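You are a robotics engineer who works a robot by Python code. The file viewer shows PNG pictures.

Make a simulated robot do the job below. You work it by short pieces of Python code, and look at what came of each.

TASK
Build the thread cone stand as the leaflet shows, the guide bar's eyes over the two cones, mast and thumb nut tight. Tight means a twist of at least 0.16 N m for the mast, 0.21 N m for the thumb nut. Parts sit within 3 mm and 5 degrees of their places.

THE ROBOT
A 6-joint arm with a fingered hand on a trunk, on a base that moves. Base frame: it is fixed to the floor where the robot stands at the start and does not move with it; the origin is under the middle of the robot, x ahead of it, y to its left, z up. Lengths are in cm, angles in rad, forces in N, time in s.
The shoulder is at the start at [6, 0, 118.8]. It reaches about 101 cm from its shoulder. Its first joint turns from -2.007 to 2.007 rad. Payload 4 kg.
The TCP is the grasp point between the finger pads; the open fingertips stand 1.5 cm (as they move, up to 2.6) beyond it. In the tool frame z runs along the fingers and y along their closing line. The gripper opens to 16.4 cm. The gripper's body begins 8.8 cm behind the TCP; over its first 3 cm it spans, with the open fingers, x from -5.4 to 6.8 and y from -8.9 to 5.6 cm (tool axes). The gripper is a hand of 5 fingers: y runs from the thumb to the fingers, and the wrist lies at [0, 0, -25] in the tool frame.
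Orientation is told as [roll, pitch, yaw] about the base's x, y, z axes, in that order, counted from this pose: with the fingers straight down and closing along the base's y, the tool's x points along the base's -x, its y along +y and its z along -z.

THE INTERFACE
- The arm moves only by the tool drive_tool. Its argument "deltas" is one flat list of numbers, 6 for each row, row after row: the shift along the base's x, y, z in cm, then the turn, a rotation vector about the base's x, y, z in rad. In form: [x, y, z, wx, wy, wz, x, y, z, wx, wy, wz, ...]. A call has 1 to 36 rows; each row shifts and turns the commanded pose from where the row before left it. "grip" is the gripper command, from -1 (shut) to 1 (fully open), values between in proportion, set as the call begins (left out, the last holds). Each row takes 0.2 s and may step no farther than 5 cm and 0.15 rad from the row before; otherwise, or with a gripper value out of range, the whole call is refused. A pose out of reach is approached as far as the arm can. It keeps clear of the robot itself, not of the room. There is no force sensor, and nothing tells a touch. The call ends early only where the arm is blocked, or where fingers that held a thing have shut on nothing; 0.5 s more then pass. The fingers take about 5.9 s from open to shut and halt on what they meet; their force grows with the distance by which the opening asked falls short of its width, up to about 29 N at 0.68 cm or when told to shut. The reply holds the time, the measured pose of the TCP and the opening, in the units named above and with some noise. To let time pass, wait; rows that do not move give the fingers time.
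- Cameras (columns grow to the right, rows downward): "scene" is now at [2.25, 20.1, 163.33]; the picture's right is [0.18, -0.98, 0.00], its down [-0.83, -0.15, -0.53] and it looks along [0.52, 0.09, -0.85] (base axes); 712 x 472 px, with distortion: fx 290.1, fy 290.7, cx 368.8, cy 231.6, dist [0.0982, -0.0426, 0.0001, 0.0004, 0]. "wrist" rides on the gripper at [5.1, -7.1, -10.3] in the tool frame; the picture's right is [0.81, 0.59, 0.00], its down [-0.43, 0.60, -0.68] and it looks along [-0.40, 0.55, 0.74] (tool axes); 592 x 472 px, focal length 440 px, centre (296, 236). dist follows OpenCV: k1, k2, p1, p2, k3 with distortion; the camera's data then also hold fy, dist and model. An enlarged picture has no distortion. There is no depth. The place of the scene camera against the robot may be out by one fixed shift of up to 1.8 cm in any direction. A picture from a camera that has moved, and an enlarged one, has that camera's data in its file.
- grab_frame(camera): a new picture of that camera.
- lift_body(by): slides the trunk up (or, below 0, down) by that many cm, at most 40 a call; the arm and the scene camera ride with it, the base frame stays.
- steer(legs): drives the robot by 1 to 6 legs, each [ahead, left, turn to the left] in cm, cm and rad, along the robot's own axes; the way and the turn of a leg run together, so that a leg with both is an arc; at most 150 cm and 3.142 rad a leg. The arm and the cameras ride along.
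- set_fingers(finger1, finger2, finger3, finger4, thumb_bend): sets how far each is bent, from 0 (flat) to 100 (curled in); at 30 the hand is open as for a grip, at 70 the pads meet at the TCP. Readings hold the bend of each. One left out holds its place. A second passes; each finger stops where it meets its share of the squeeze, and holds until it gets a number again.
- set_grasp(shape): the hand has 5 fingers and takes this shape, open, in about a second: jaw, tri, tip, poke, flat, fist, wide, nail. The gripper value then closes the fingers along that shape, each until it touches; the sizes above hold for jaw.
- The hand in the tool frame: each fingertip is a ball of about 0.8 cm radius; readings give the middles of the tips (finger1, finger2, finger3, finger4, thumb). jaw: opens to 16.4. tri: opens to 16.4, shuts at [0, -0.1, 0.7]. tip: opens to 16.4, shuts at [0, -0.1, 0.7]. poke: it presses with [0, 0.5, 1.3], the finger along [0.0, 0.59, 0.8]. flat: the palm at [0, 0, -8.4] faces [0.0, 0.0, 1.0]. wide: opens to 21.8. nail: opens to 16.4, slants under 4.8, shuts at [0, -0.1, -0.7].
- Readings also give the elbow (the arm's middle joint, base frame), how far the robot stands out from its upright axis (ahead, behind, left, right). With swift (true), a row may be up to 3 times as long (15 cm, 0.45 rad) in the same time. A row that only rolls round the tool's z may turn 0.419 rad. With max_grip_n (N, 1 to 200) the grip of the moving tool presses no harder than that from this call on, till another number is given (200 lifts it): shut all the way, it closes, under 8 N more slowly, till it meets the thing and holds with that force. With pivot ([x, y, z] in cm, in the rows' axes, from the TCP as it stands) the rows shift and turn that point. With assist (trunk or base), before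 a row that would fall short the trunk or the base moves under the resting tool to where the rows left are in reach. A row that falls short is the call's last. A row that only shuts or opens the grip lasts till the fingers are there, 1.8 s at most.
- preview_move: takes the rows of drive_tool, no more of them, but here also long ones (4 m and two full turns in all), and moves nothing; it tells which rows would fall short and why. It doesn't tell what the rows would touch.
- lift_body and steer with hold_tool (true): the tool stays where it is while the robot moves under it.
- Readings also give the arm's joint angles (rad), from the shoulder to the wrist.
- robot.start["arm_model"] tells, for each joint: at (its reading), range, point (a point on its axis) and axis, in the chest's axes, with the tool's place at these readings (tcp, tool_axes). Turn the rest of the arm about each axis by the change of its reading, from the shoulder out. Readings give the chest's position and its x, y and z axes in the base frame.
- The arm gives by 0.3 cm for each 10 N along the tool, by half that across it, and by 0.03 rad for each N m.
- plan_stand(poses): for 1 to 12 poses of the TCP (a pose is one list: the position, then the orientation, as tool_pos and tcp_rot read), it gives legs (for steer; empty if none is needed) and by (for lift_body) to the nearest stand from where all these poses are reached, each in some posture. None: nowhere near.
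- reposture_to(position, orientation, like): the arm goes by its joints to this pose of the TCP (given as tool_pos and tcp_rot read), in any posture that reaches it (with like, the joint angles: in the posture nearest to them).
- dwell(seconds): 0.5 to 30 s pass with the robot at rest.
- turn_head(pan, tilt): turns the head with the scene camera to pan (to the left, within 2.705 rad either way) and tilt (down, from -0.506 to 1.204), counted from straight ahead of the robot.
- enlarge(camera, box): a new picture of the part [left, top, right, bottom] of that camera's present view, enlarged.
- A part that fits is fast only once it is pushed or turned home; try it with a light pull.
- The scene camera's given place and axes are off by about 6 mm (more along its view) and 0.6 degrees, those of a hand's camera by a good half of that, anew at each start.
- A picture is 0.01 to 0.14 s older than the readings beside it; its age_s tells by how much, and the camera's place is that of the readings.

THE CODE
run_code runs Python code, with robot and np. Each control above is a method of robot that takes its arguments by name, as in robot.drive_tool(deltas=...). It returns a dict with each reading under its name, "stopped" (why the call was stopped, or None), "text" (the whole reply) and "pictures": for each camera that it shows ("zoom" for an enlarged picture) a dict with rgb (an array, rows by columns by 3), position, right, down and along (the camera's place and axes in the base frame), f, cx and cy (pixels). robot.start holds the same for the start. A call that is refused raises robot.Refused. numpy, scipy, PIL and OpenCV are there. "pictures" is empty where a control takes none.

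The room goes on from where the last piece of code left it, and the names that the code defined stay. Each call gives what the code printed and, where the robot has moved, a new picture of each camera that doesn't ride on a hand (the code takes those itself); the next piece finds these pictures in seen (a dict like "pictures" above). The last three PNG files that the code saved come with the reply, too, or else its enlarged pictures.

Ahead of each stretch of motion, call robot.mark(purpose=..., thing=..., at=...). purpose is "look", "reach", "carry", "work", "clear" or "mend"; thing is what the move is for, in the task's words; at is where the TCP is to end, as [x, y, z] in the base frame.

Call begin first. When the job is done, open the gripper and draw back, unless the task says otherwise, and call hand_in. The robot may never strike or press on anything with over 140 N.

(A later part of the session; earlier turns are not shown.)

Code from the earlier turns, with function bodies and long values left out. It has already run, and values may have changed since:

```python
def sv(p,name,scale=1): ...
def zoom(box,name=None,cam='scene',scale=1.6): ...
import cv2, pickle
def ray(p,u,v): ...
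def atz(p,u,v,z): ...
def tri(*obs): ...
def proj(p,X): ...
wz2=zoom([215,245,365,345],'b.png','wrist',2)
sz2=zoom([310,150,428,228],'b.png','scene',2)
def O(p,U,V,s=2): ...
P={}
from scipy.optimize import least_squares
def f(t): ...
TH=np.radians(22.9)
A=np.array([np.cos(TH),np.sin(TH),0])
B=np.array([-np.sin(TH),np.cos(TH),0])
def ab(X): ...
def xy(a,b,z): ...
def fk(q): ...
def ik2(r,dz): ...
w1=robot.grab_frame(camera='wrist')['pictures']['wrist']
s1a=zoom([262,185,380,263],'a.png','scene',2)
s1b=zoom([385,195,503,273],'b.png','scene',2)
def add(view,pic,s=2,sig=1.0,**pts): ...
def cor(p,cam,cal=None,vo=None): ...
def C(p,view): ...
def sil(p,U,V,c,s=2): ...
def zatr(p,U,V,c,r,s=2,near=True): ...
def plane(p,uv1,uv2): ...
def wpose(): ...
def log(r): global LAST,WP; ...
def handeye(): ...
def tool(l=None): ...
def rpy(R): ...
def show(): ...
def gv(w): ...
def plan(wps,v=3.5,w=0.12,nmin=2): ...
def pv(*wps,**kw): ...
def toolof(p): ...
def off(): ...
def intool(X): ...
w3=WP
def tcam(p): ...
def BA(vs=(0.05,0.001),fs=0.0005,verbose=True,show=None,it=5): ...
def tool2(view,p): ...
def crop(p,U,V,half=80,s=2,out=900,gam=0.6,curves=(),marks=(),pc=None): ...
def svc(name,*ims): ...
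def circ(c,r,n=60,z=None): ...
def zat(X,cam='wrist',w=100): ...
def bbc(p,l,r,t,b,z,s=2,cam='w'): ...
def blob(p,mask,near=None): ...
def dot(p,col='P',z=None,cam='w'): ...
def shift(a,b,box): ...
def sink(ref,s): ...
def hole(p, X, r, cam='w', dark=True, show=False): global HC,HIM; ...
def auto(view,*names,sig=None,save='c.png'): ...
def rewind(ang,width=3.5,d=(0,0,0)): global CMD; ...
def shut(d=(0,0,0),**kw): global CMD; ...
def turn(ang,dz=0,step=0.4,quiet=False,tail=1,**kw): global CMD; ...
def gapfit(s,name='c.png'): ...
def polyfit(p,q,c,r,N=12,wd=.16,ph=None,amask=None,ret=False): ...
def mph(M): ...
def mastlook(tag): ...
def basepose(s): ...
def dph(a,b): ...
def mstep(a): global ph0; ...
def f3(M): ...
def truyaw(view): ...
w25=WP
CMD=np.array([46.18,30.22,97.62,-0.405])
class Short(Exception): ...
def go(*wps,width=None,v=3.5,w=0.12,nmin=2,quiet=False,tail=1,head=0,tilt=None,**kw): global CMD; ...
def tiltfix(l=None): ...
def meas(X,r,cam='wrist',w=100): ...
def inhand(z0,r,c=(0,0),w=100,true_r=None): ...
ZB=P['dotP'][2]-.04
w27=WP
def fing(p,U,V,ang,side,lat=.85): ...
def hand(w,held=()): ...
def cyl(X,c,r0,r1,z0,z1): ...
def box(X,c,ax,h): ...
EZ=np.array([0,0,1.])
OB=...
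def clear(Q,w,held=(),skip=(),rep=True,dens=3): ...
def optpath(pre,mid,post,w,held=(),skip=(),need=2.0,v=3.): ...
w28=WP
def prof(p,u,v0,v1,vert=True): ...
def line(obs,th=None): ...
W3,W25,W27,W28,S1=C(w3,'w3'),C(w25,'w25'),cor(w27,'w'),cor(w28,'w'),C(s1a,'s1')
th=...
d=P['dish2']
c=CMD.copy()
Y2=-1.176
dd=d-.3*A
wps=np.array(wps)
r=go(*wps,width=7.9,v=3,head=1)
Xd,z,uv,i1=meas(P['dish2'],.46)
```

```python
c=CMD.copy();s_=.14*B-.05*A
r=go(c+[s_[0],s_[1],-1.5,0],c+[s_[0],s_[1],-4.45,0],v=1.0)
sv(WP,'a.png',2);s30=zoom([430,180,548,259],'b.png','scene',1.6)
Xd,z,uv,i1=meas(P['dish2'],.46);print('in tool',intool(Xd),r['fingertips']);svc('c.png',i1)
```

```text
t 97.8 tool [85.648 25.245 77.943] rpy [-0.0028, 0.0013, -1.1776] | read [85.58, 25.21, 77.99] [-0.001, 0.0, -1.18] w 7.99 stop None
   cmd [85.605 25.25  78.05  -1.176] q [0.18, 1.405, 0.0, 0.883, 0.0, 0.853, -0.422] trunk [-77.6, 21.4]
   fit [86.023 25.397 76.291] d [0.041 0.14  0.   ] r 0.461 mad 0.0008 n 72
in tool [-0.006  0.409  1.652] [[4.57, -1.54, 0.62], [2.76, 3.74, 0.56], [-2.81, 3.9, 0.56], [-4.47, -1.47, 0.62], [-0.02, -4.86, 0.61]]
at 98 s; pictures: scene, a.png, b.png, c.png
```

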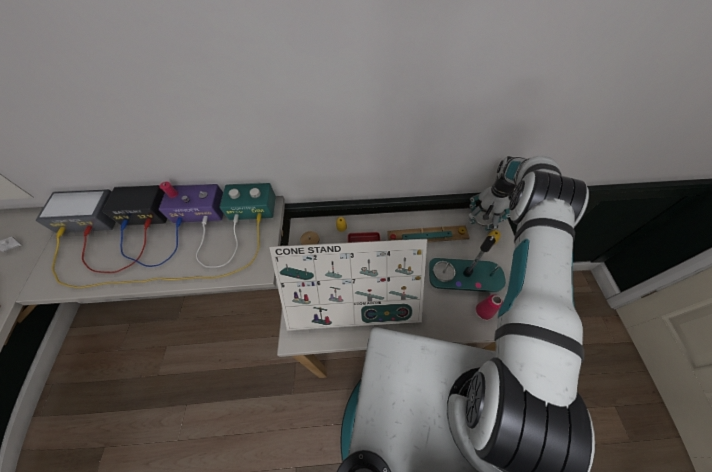

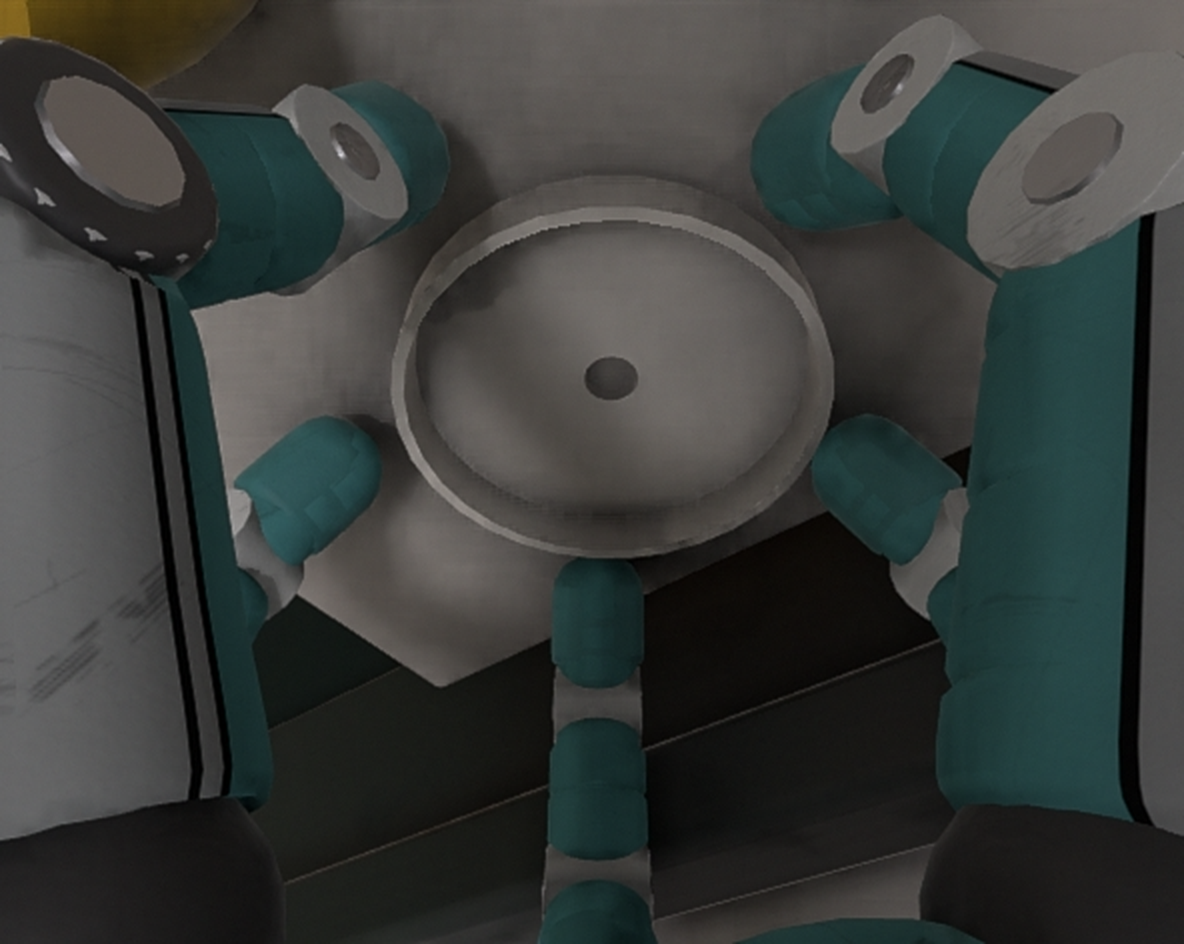

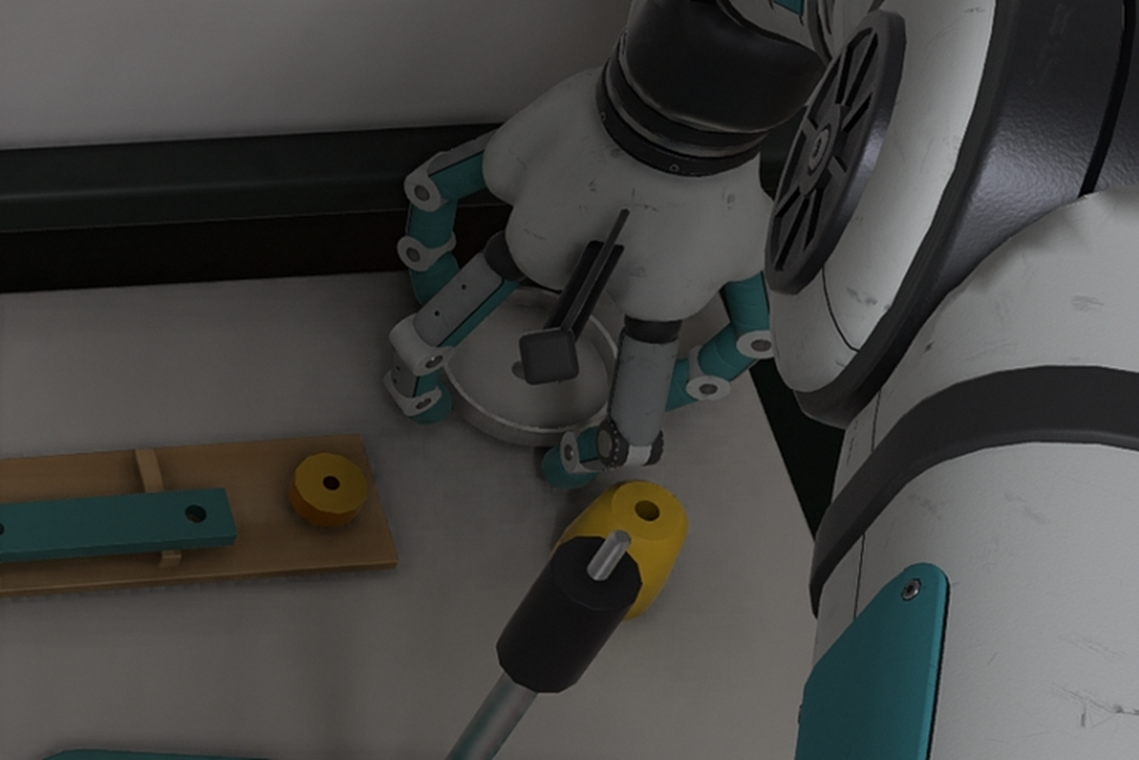

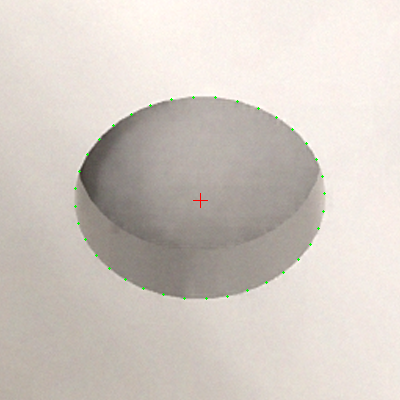

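```python
r=shut(d=(0,0,-.35),max_grip_n=7)
h0=inhand(1.28,.46,c=(0,.15));sv(WP,'a.png',1.5)
m=P['pinR'];c=CMD.copy();DISH=[[3*np.cos(a),3*np.sin(a),1,.7] for a in np.linspace(0,6.28,16)]+[[1.5*np.cos(a),1.5*np.sin(a),1,.7] for a in np.linspace(0,6.28,8)]+[[0,0,1,.7]]
wps=optpath([[c[0],c[1],80,c[3]]],[[c[0]-1.5,c[1]-.6,85,-1.15],[75,19,89,-.9],[65,18.5,89,-.9]],[[m[0],m[1],87.6,-.99]],6.8,DISH,need=2)
```

```text
t 99.2 tool [85.612 25.258 77.585] rpy [-0.0017, 0.0007, -1.177] | read [85.57, 25.2, 77.6] [-0.001, 0.0, -1.18] w 6.76 stop None
   cmd [85.605 25.25  77.7   -1.176] q [0.18, 1.414, 0.0, 0.876, 0.0, 0.852, -0.422] trunk [-77.6, 21.4]
   tips [[3.88, -1.26, 0.6], [2.45, 3.29, 0.61], [-2.51, 3.39, 0.59], [-3.9, -1.31, 0.63], [0.01, -4.02, 0.67]] [-0.014  0.018  0.62 ]
   fit [85.66  25.252 76.305] d [-0.088 -0.064  0.   ] r 0.462 mad 0.0009 n 72
   in hand [-0.025  0.044  1.28 ]
[[85.605 25.25  80.    -1.176]
 [81.671 24.18  82.746 -1.142]
 [73.188 21.66  85.474 -1.06 ]
 [65.211 19.587 87.609 -0.994]
 [62.324 20.07  87.6   -0.99 ]]
clear: {'rod': (1.89, 9.7), 'head': (2.11, 10.7), 'pinR': (0.91, 9.7), 'ad1': (0.14, 3.3), 'wall': (2.1, 0.0), 'rail': (-0.03, 0.0)} rows 12
at 99 s; pictures: scene, a.png
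```

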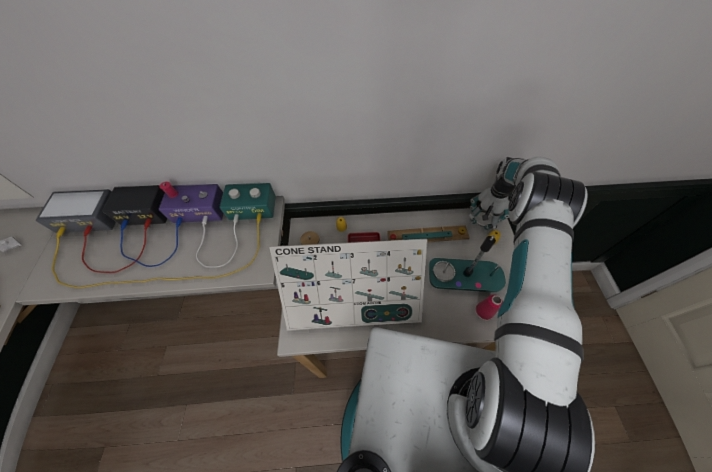

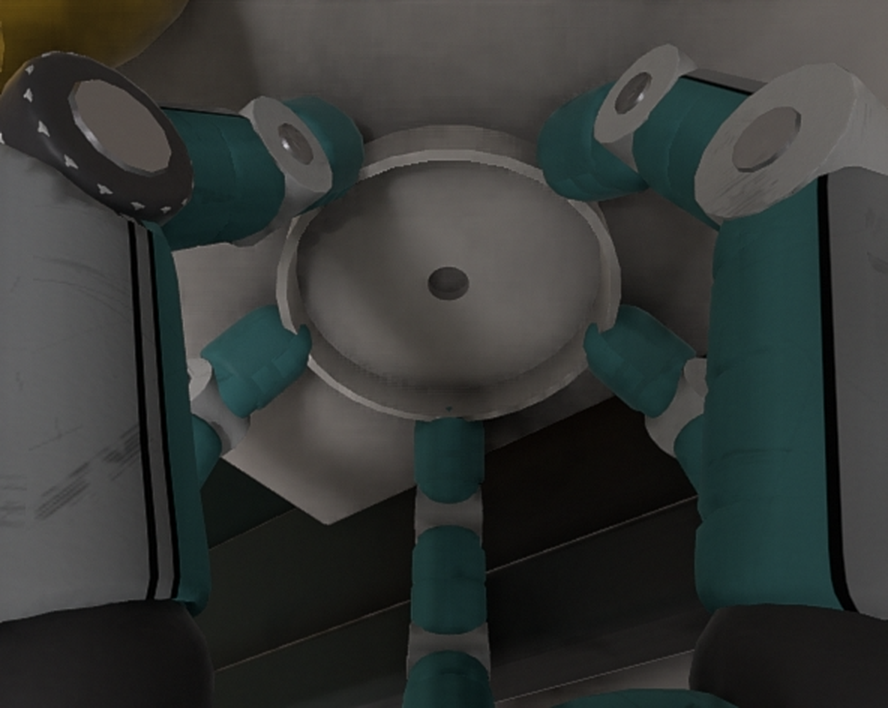

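```python
wps=[[c[0],c[1],82.2,c[3]],[82,24,86,-1.13],[73,21,88.3,-1.0],[65.2,19.4,88.4,-.93],[m[0]-.04,m[1]+.05,87.5,-.99]]
clear(plan(wps,3)[1],6.8,DISH)
robot.mark(purpose='carry',thing='dish',at=[m[0],m[1],79])
r=go(*wps,v=3)
h1=inhand(1.28,.46);print(r['fingertips'])
sv(WP,'a.png',2);s31=zoom([425,228,543,307],'b.png','scene',2)
```

```text
clear: {'rod': (2.4, 10.7), 'head': (2.21, 13.0), 'pinR': (0.9, 13.0), 'ad1': (0.17, 0.0), 'wall': (2.1, 0.0), 'rail': (-0.03, 0.0)} rows 13
t 102.3 tool [62.235 19.94  87.572] rpy [-0.0, -0.0024, -0.987] | read [62.36, 19.99, 87.59] [0.0, -0.001, -0.989] w 6.76 stop None
   cmd [62.284 20.12  87.5   -0.99 ] q [0.309, 0.733, 0.0, 2.014, -0.002, 0.393, -0.74] trunk [-77.6, 21.4]
   fit [62.291 19.926 86.292] d [ 0.054 -0.012  0.   ] r 0.463 mad 0.0008 n 72
   in hand [-0.04   0.039  1.28 ]
[[3.88, -1.26, 0.6], [2.45, 3.29, 0.61], [-2.51, 3.39, 0.59], [-3.9, -1.31, 0.63], [0.01, -4.02, 0.67]]
at 102 s; pictures: scene, a.png, b.png
```

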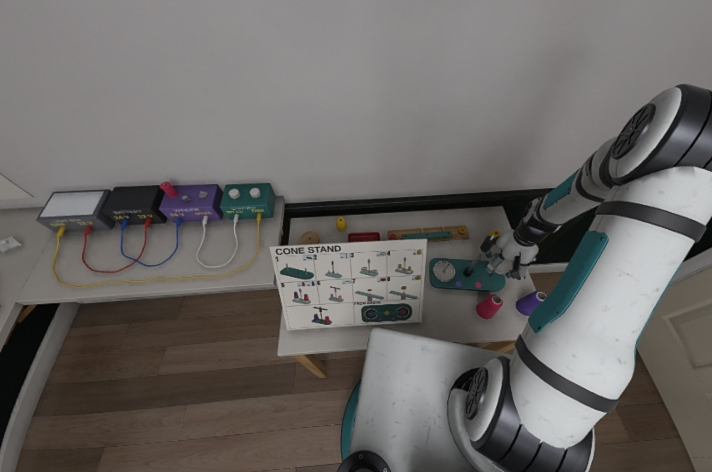

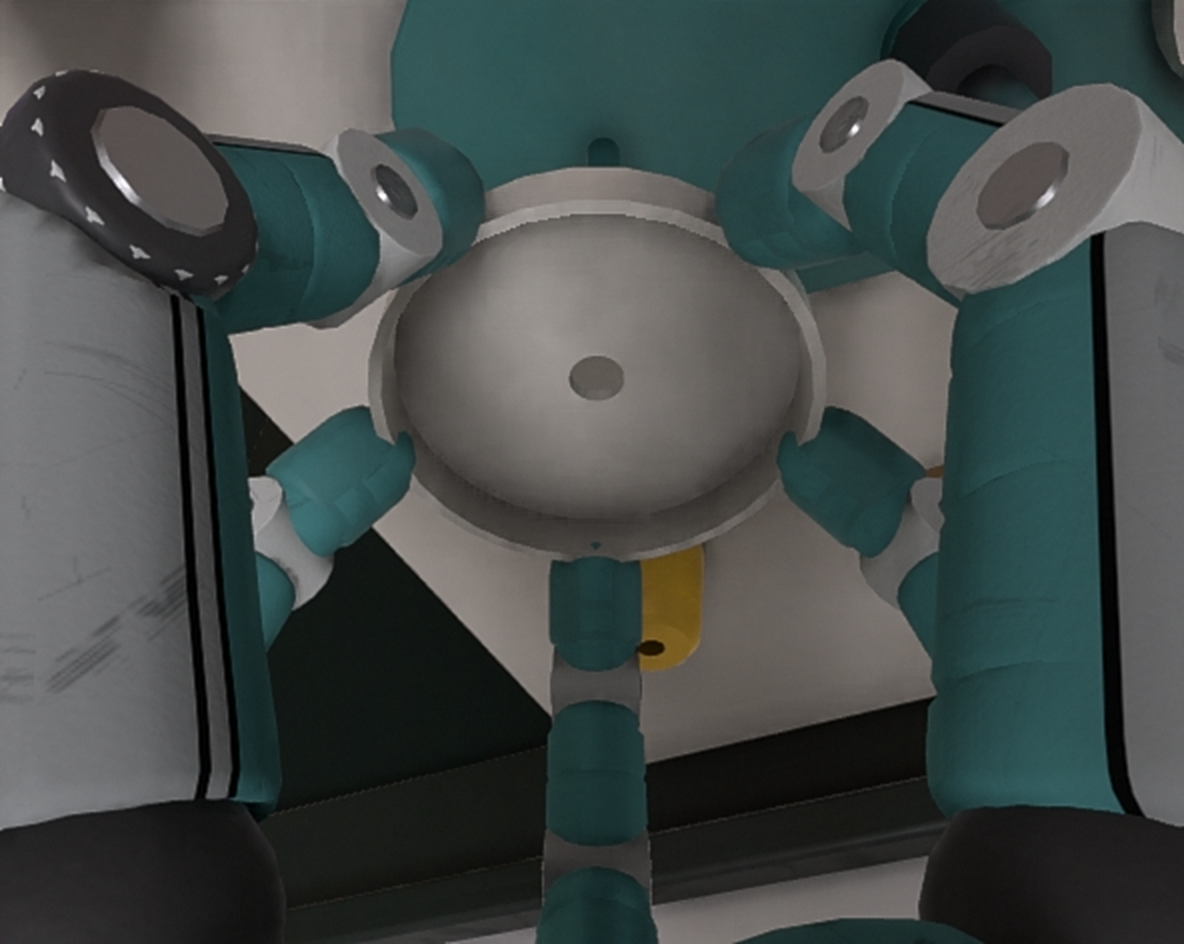

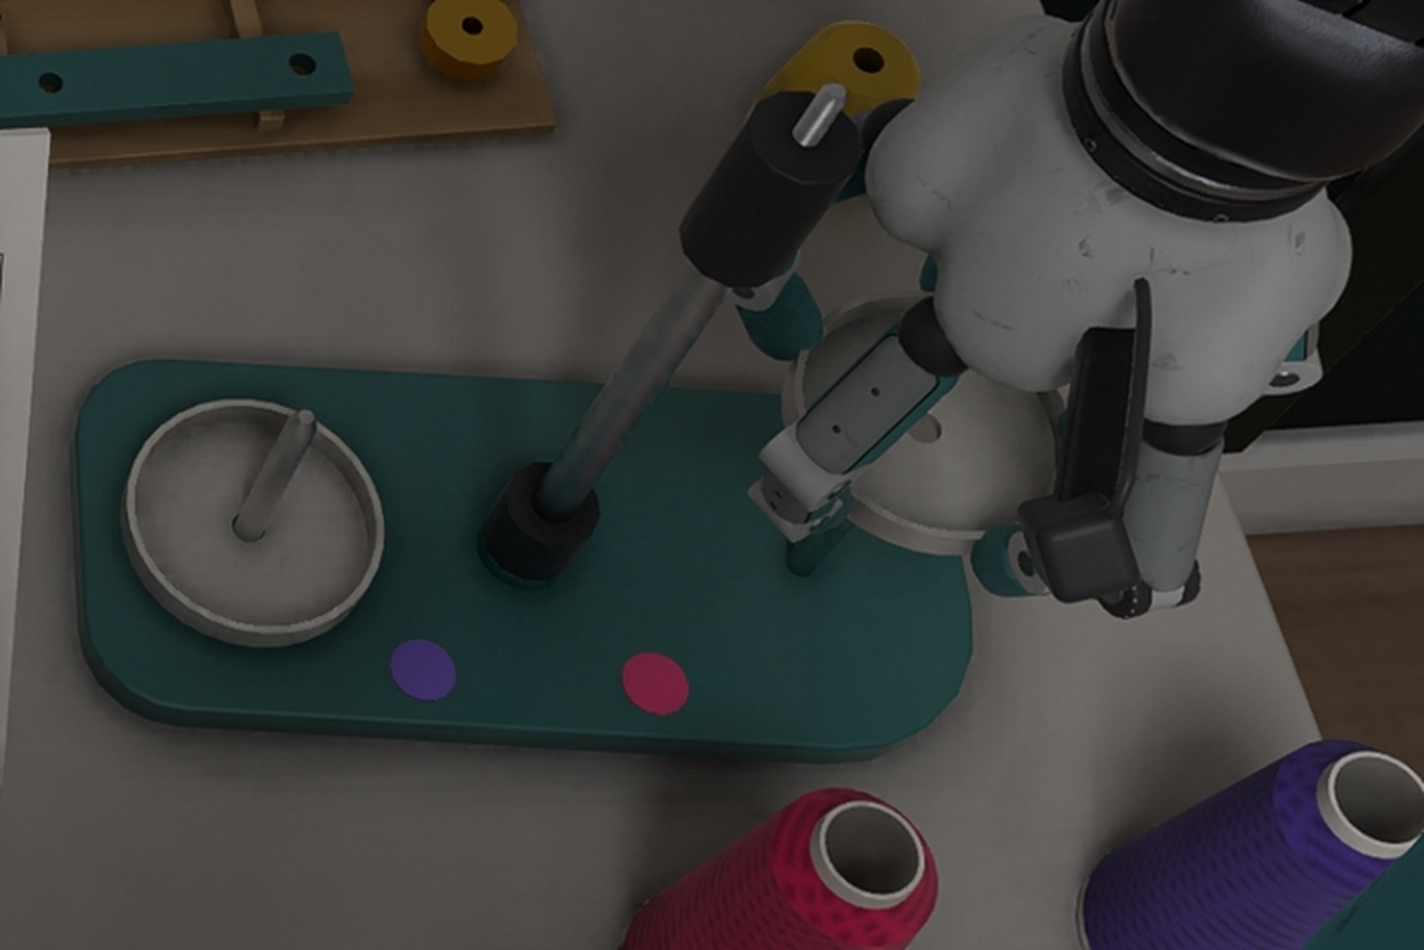

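```python
def arc(p,q,X,r,span=1.35,sr=.3,near=True):
    im=cv2.GaussianBlur(p['rgb'].astype(np.float32),(0,0),1.0);X=np.array(X,float);a0=np.arctan2(*(q['position']-X)[[1,0]])+(0 if near else np.pi);a=a0+np.linspace(-span,span,50)
    def sc(c,wd):
        W=np.stack([c[0]+np.outer(np.cos(a),[r-wd,r+wd]),c[1]+np.outer(np.sin(a),[r-wd,r+wd]),np.full((50,2),c[2])],-1);uv=proj(q,W.reshape(-1,3)).reshape(50,2,2).astype(np.float32)-.5
        S=cv2.remap(im,uv[...,0],uv[...,1],cv2.INTER_LINEAR,borderMode=cv2.BORDER_REPLICATE);return np.log(1+np.linalg.norm(S[:,1]-S[:,0],axis=1)).sum()
    c=X.copy()
    for rg,st,wd in[(sr,.03,.03),(.04,.008,.012)]:
        c=max((c+[dx,dy,0] for dx in np.arange(-rg,rg+1e-6,st) for dy in np.arange(-rg,rg+1e-6,st)),key=lambda k:sc(k,wd))
    uv=proj(q,c)[0]*2;h=np.abs(proj(q,circ(c,r))*2-uv).max()*1.6
    return c,crop(p,uv[0],uv[1],h,out=400,pc=q,curves=[circ(c,r,36)],gam=.8)
Xb=np.r_[P['pinR'][:2],ZB];zp=zat(Xb);cb,ib=arc(zp,cor(zp,'w'),Xb,.4)
t,R=tool();hw=t+R@h1[0];print('pin seen',cb,'hole',hw,'shift',cb-hw)
Xs,_,_,i2=meas([62.32,20.0,86.27],.46,'scene');Xq,_,_,i3=meas(P['dotR'],.9,'scene');print('scene shift',P['pinR']+(Xq-P['dotR'])-Xs)
Xa,_,_,i4=meas(P['ad1'],.445,'scene')
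svc('a.png',ib,i2,i4)
```

```text
pin seen [62.25  20.07  77.421] hole [62.291 19.926 86.292] shift [-0.04   0.144 -8.871]
   fit [62.379 19.909 86.27 ] d [ 0.059 -0.091  0.   ] r 0.479 mad 0.0116 n 72
   fit [57.314 23.416 77.453] d [ 0.005 -0.021  0.   ] r 0.904 mad 0.0019 n 72
scene shift [-0.05   0.139 -1.41 ]
   fit [77.49  20.986 80.797] d [ 0.009 -0.033  0.   ] r 0.441 mad 0.003 n 72
at 102 s; pictures: a.png
```

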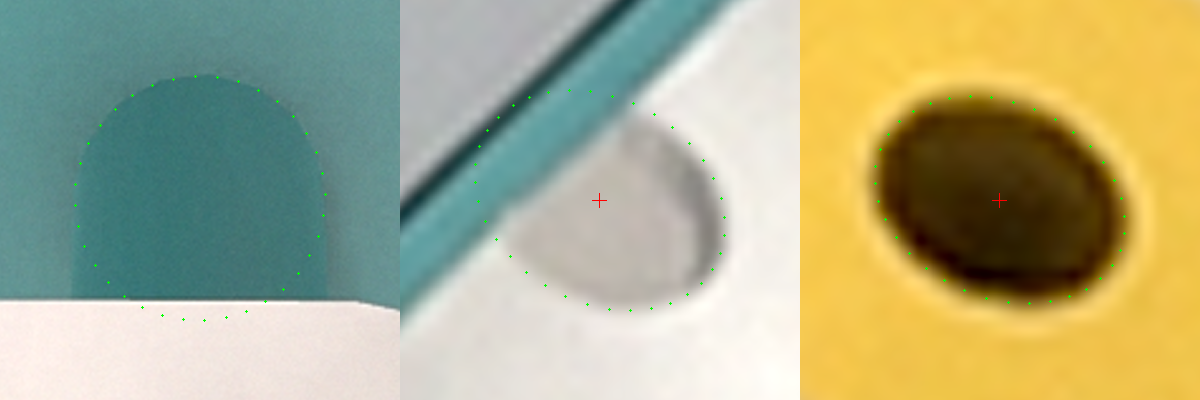

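```python
c=CMD.copy()
r=go(c+[-.045,.14,-.6,0],[c[0]-.045,c[1]+.14,78.95,c[3]],v=1.0)
sv(WP,'a.png',1.5);s32=zoom([425,228,543,307],'b.png','scene',1.5);PINR_CMD=CMD.copy();PINL_CMD=np.array([58.058,35.264,78.95,-.363])
# adapter profile
p=C(wz2,'w0');m=P['ad1']
for uv in [(366,245),(363,295),(592,280),(367,370),(580,370),(372,425),(571,425),(378,455),(566,450),(394,459)]: print('ad',sil(p,*uv,m))
```

```text
t 104.8 tool [62.267 20.186 78.955] rpy [-0.0006, -0.0018, -0.9854] | read [62.42, 20.2, 79.0] [-0.002, -0.002, -0.986] w 6.75 stop None
   cmd [62.239 20.26  78.95  -0.99 ] q [0.302, 0.956, 0.0, 1.913, -0.005, 0.271, -0.731] trunk [-77.6, 21.4]
ad [ 2.049 75.982]
ad [ 2.029 77.202]
ad [ 2.057 76.584]
ad [ 1.852 78.949]
ad [ 1.873 78.727]
ad [ 1.691 80.182]
ad [ 1.737 79.986]
ad [ 1.55  80.834]
ad [ 1.66  80.545]
ad [ 1.273 80.892]
at 105 s; pictures: scene, a.png, b.png
```

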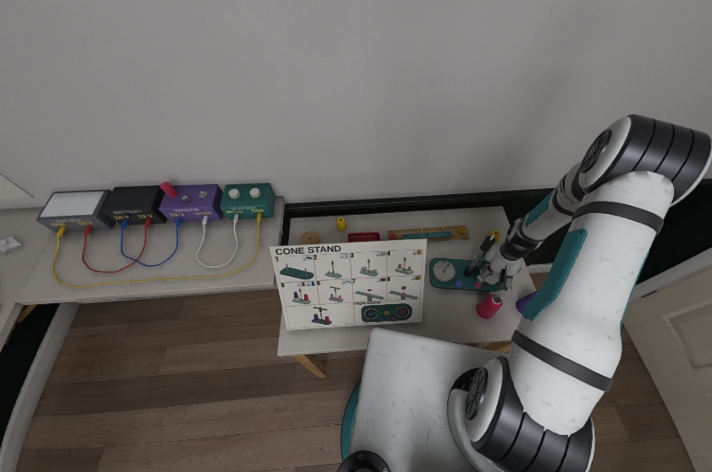

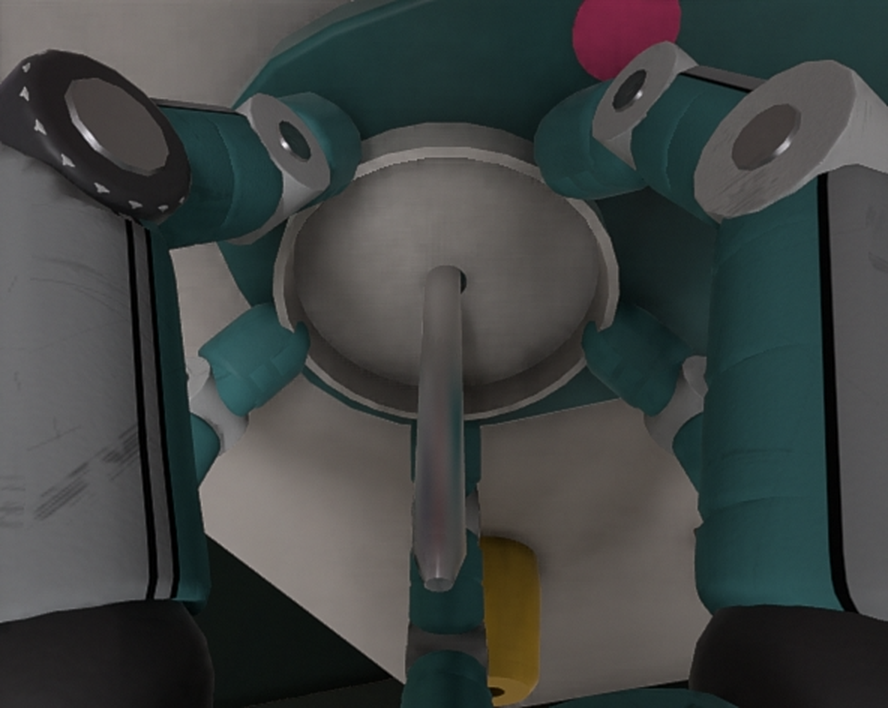

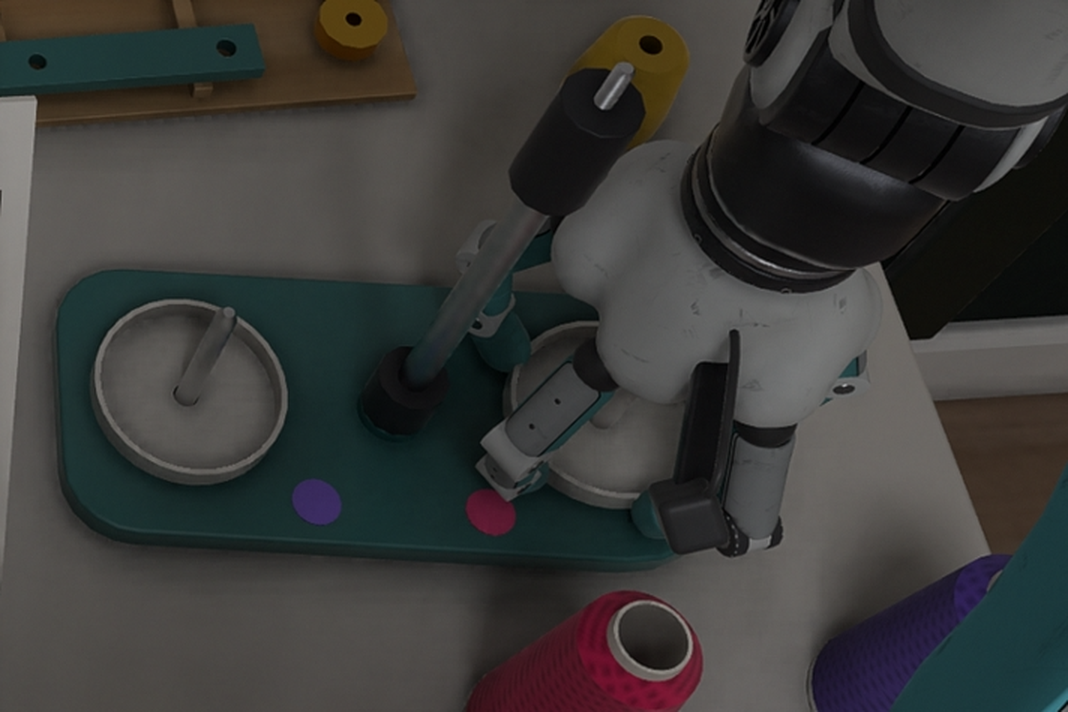

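```python
d=P['ad1'];c=CMD.copy()
wps=[[c[0],c[1],84.5,c[3]],[65.2,19.4,87.8,-.93],[72.5,20.2,87,-.95],[d[0],d[1]+.05,83.8,-.99]]
clear(plan(wps,3)[1],7.8)
robot.mark(purpose='reach',thing='cone adapter',at=[d[0],d[1],79.2])
r=go(*wps,width=7.8,v=3,head=1)
sv(WP,'a.png',1.5)
Xd,z,uv,i1=meas(P['ad1'],.445);print('in tool',intool(Xd),Xd-tool()[0]);svc('c.png',i1)
```

```text
clear: {'rod': (2.12, 0.0), 'head': (2.13, 0.0), 'foot': (2.06, 0.0), 'pinR': (1.84, 4.7), 'coneR': (1.24, 0.0), 'ad1': (2.96, 9.3)} rows 10
t 108.2 tool [77.493 21.282 83.778] rpy [0.0031, 0.0008, -0.9885] | read [77.41, 21.32, 83.81] [0.002, 0.0, -0.986] w 7.78 stop None
   cmd [77.481 21.069 83.8   -0.99 ] q [0.25, 1.065, 0.0, 1.419, 0.005, 0.654, -0.688] trunk [-77.6, 21.4]
   fit [77.556 21.147 80.797] d [0.075 0.128 0.   ] r 0.452 mad 0.0006 n 72
in tool [-0.15  -0.031  2.981] [ 0.063 -0.135 -2.981]
at 108 s; pictures: scene, a.png, c.png
```

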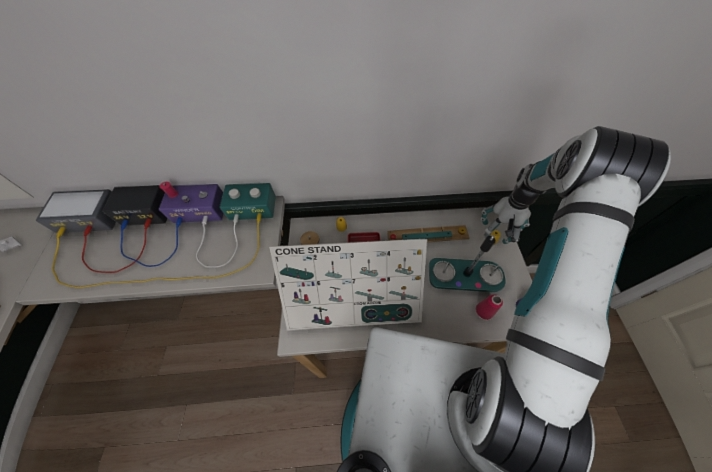

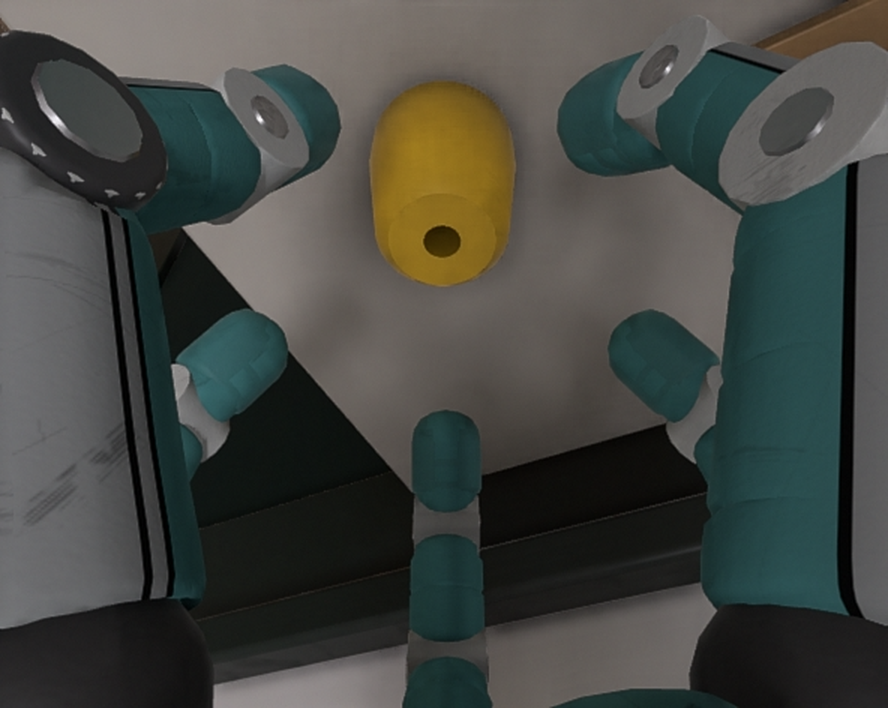

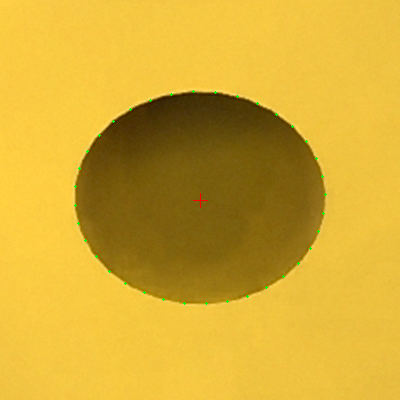

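```python
c=CMD.copy()
r=go([c[0]+.05,c[1]-.11,79.15,c[3]],width=4.7,v=1.2,tail=0)
r=shut(max_grip_n=10)
h0=inhand(-1.65,.45);sv(WP,'a.png',1.5);svc('b.png',h0[3])
def adbottom(z0):
    t,R=tool();X=t+R@np.array([0,0,z0]);z=zat(X,w=160);c,im=arc(z,cor(z,'w'),X,2.05,span=.45,sr=.24);print('   bottom in hand',intool(c));return z,im
```

```text
t 109.9 tool [77.469 20.806 79.113] rpy [0.0031, -0.0001, -0.9861] | read [77.46, 20.86, 79.04] [0.004, -0.002, -0.986] w 4.59 stop None
   cmd [77.531 20.959 79.15  -0.99 ] q [0.257, 1.171, 0.0, 1.353, 0.005, 0.613, -0.695] trunk [-77.6, 21.4]
t 111.3 tool [77.459 20.814 79.103] rpy [0.0031, -0.0001, -0.9862] | read [77.45, 20.87, 79.03] [0.004, -0.002, -0.986] w 3.04 stop None
   cmd [77.531 20.959 79.15  -0.99 ] q [0.257, 1.171, 0.0, 1.354, 0.005, 0.613, -0.695] trunk [-77.6, 21.4]
   tips [[2.2, -0.77, 0.7], [1.39, 2.05, 0.78], [-1.53, 2.04, 0.58], [-2.21, -0.71, 0.61], [0.05, -2.12, 0.66]] [-0.02   0.098  0.666]
   fit [77.634 20.906 80.753] d [0.18  0.094 0.   ] r 0.457 mad 0.0011 n 72
   in hand [-0.02   0.201 -1.65 ]
at 111 s; pictures: scene, a.png, b.png
```

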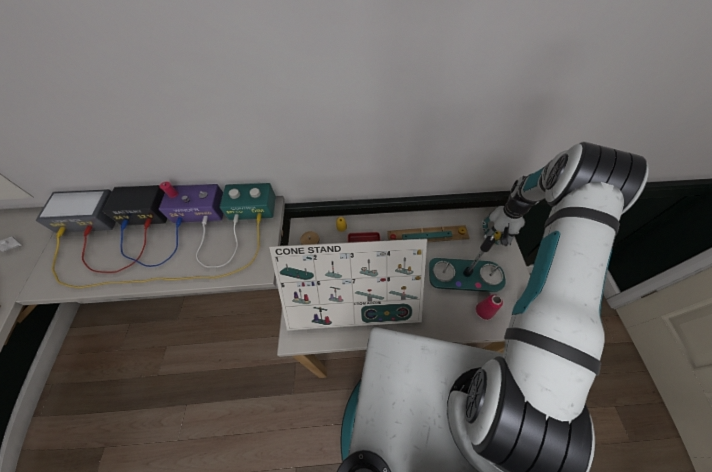

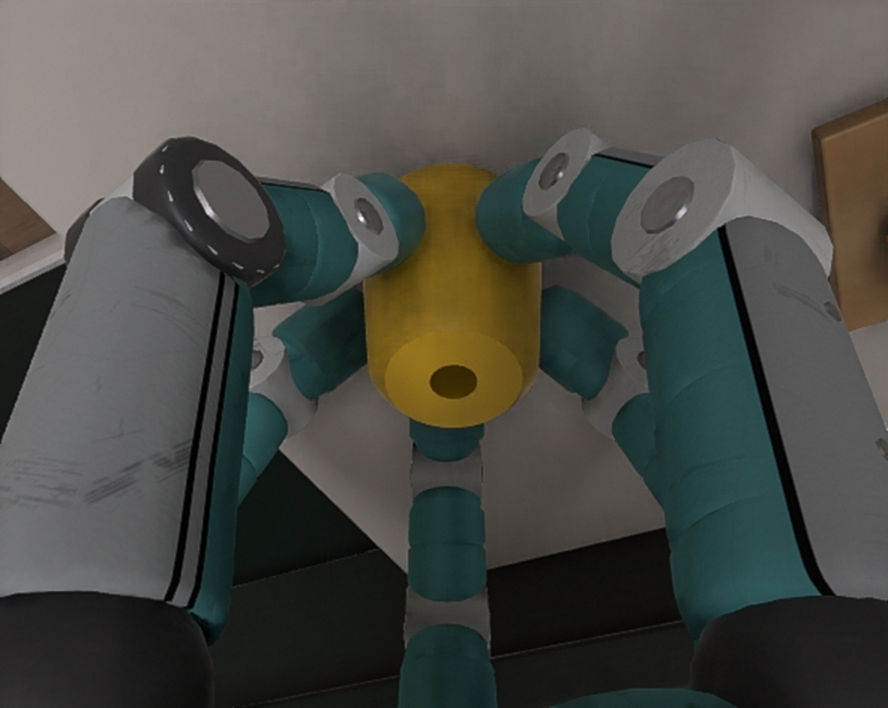

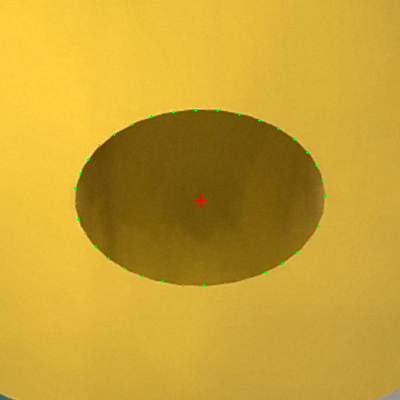

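```python
m=P['pinR'];c=CMD.copy();AD=[[1.2*np.cos(a),1.2*np.sin(a),2.3,.9] for a in np.linspace(0,6.28,8)]+[[0,0,0,1.9]]
del OB['ad1']
wps=[[c[0],c[1],81.5,c[3]],[73.5,20.5,87.3,-.97],[66,19.7,89.6,-.95],[m[0]-.12,m[1]+.0,88.7,-.99]]
clear(plan(wps,3)[1],3.1,AD)
robot.mark(purpose='carry',thing='cone adapter',at=[m[0],m[1],80.8])
r=go(*wps,v=3)
h1=inhand(-1.75,.45);print(r['fingertips'])
sv(WP,'a.png',2);s33=zoom([440,228,558,307],'b.png','scene',2)
```

```text
clear: {'rod': (2.69, 8.3), 'head': (2.19, 10.0), 'pinR': (0.75, 10.0)} rows 10
t 113.7 tool [62.353 20.078 88.477] rpy [-0.0008, 0.0054, -0.991] | read [62.18, 20.02, 88.67] [-0.001, 0.005, -0.992] w 3.03 stop None
   cmd [62.204 20.07  88.7   -0.99 ] q [0.309, 0.709, 0.0, 2.018, 0.007, 0.417, -0.744] trunk [-77.6, 21.4]
   fit [62.43  20.195 90.227] d [0.071 0.124 0.   ] r 0.451 mad 0.0012 n 72
   in hand [ 0.065  0.127 -1.75 ]
[[2.2, -0.77, 0.7], [1.39, 2.05, 0.78], [-1.53, 2.04, 0.58], [-2.21, -0.71, 0.61], [0.05, -2.12, 0.66]]
at 114 s; pictures: scene, a.png, b.png
```

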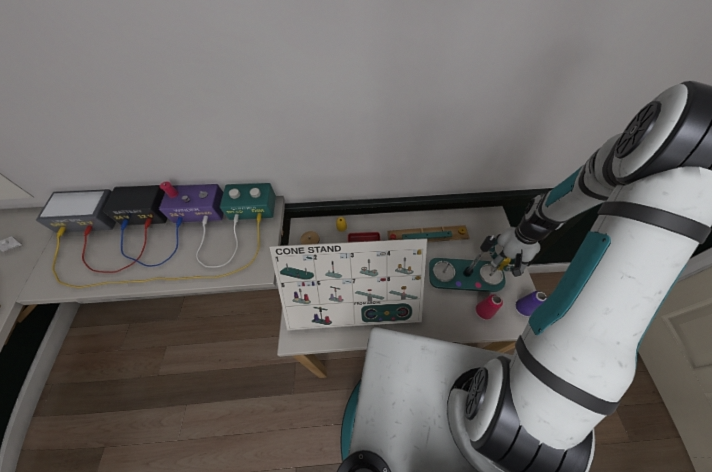

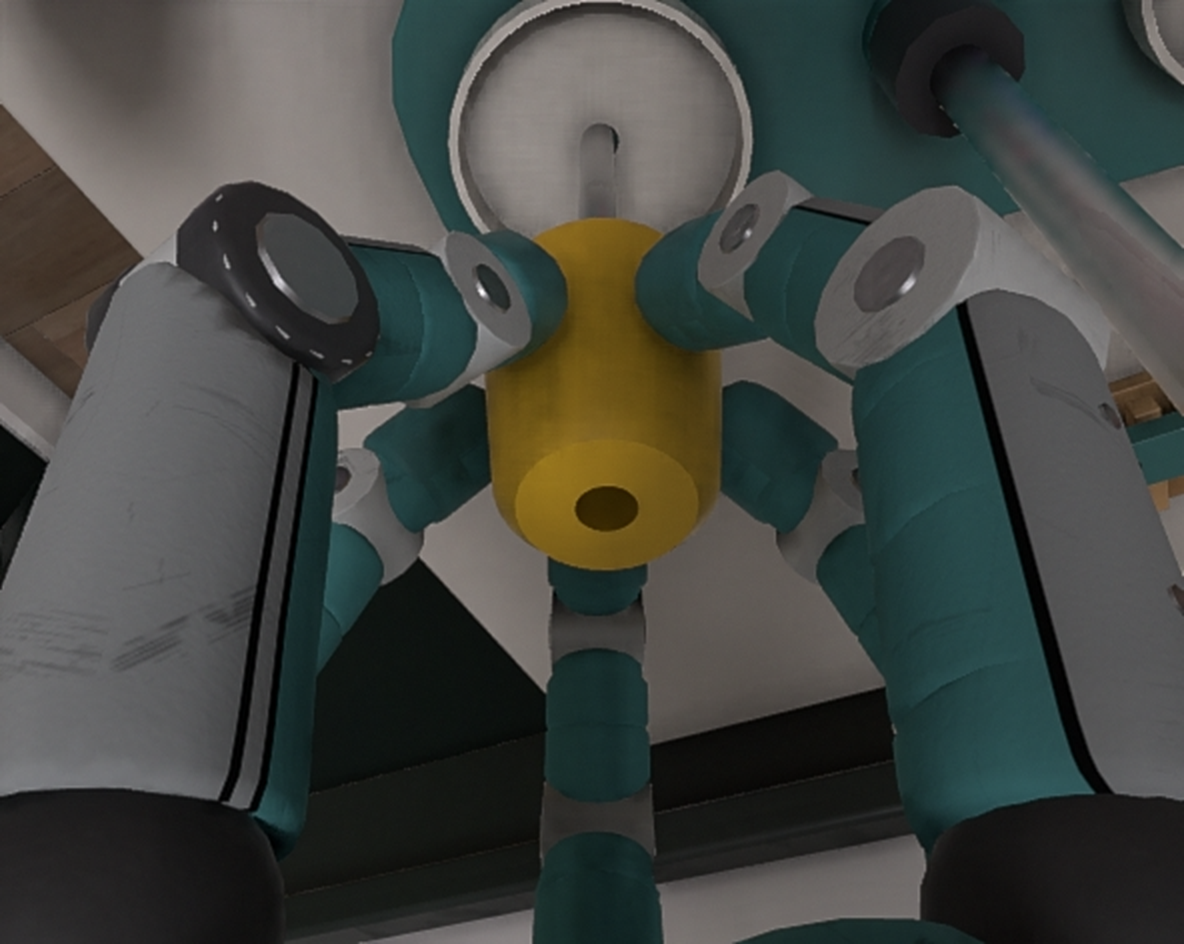

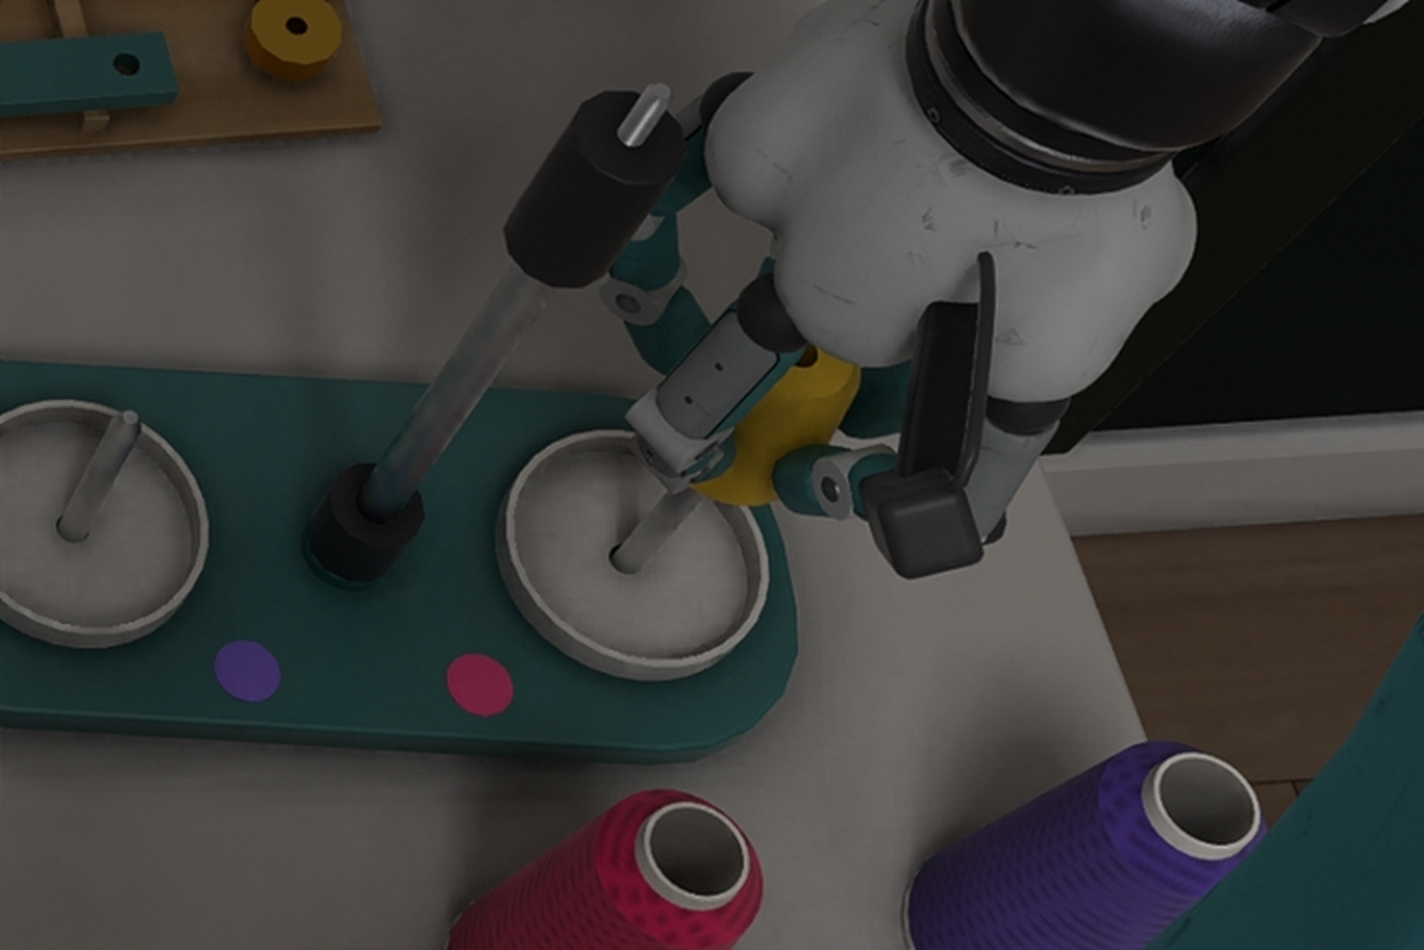

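```python
def adalign(pin,h,H=4.8):
    Xb=np.r_[P[pin][:2],ZB+.3];zp=zat(Xb);cb,ib=arc(zp,cor(zp,'w'),Xb,.41,span=1.5)
    t,R=tool();top=t+R@h[0];X=t+R@(h[0]+[0,0,H]);z=zat(X+2*(cor(WP,'w')['position']-X)*[1,1,0]/8.6,w=100);bot,im=arc(z,cor(z,'w'),X,2.05,span=.42,sr=.21)
    print('pin seen',cb,'top',top,'bottom',bot,'shift(bottom)',(cb-bot)[:2],'shift(top)',(cb-top)[:2])
    zs=zat(X,'scene');bs,i3=arc(zs,cor(zs,'s'),X,2.05,span=1.2,sr=.3);Xq,_,_,_=meas(P['dotR'],.9,'scene');print('scene shift',P[pin]+(Xq-P['dotR'])-bs)
    svc('a.png',ib,im,i3)
adalign('pinR',h1)
Xr,_,_,ir=meas(np.r_[P['pinR'][:2],ZB+1.22],3.58,w=220)
```

```text
pin seen [62.22  20.228 77.721] top [62.43  20.195 90.227] bottom [62.48  20.171 85.427] shift(bottom) [-0.26   0.057] shift(top) [-0.209  0.032]
   fit [57.315 23.424 77.453] d [ 0.005 -0.012  0.   ] r 0.903 mad 0.0022 n 72
scene shift [-0.181  0.075 -0.567]
   fit [62.268 20.204 78.641] d [-0.056  0.134  0.   ] r 3.557 mad 0.0073 n 64
at 114 s; pictures: a.png
```

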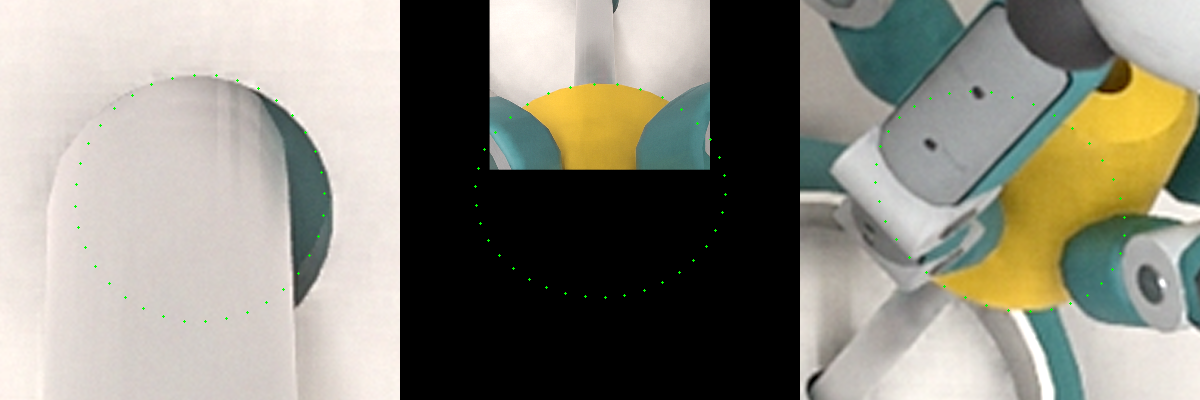

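```python
c=CMD.copy()
r=go(c+[-.19,-.02,-.3,0],c+[-.19,-.02,-1.7,0],v=.5,tail=0)
h2=inhand(-1.75,.45)
ok=np.linalg.norm(h2[0]-h1[0])<.12 and (r['tool_pos'][2]+tool()[0][2])/2-CMD[2]<.2
if ok:
    r=go([CMD[0],CMD[1],80.78,CMD[3]],v=1.3)
print(ok);sv(WP,'a.png',1.5);s34=zoom([440,228,558,307],'b.png','scene',1.5)
```

```text
t 115.4 tool [62.076 19.841 87.008] rpy [0.0001, 0.0046, -0.9893] | read [62.07, 19.86, 87.0] [-0.001, 0.006, -0.992] w 3.08 stop None
   cmd [62.014 20.05  87.    -0.99 ] q [0.312, 0.745, 0.0, 2.011, 0.009, 0.387, -0.75] trunk [-77.6, 21.4]
   fit [62.199 19.968 88.758] d [0.119 0.133 0.   ] r 0.45 mad 0.0008 n 72
   in hand [ 0.046  0.173 -1.75 ]
t 117.1 tool [62.147 19.849 80.82 ] rpy [-0.0, 0.0039, -0.991] | read [61.91, 19.92, 80.86] [0.001, 0.005, -0.992] w 3.08 stop None
   cmd [62.014 20.05  80.78  -0.99 ] q [0.312, 0.906, 0.0, 1.944, 0.012, 0.293, -0.752] trunk [-77.6, 21.4]
True
at 117 s; pictures: scene, a.png, b.png
```

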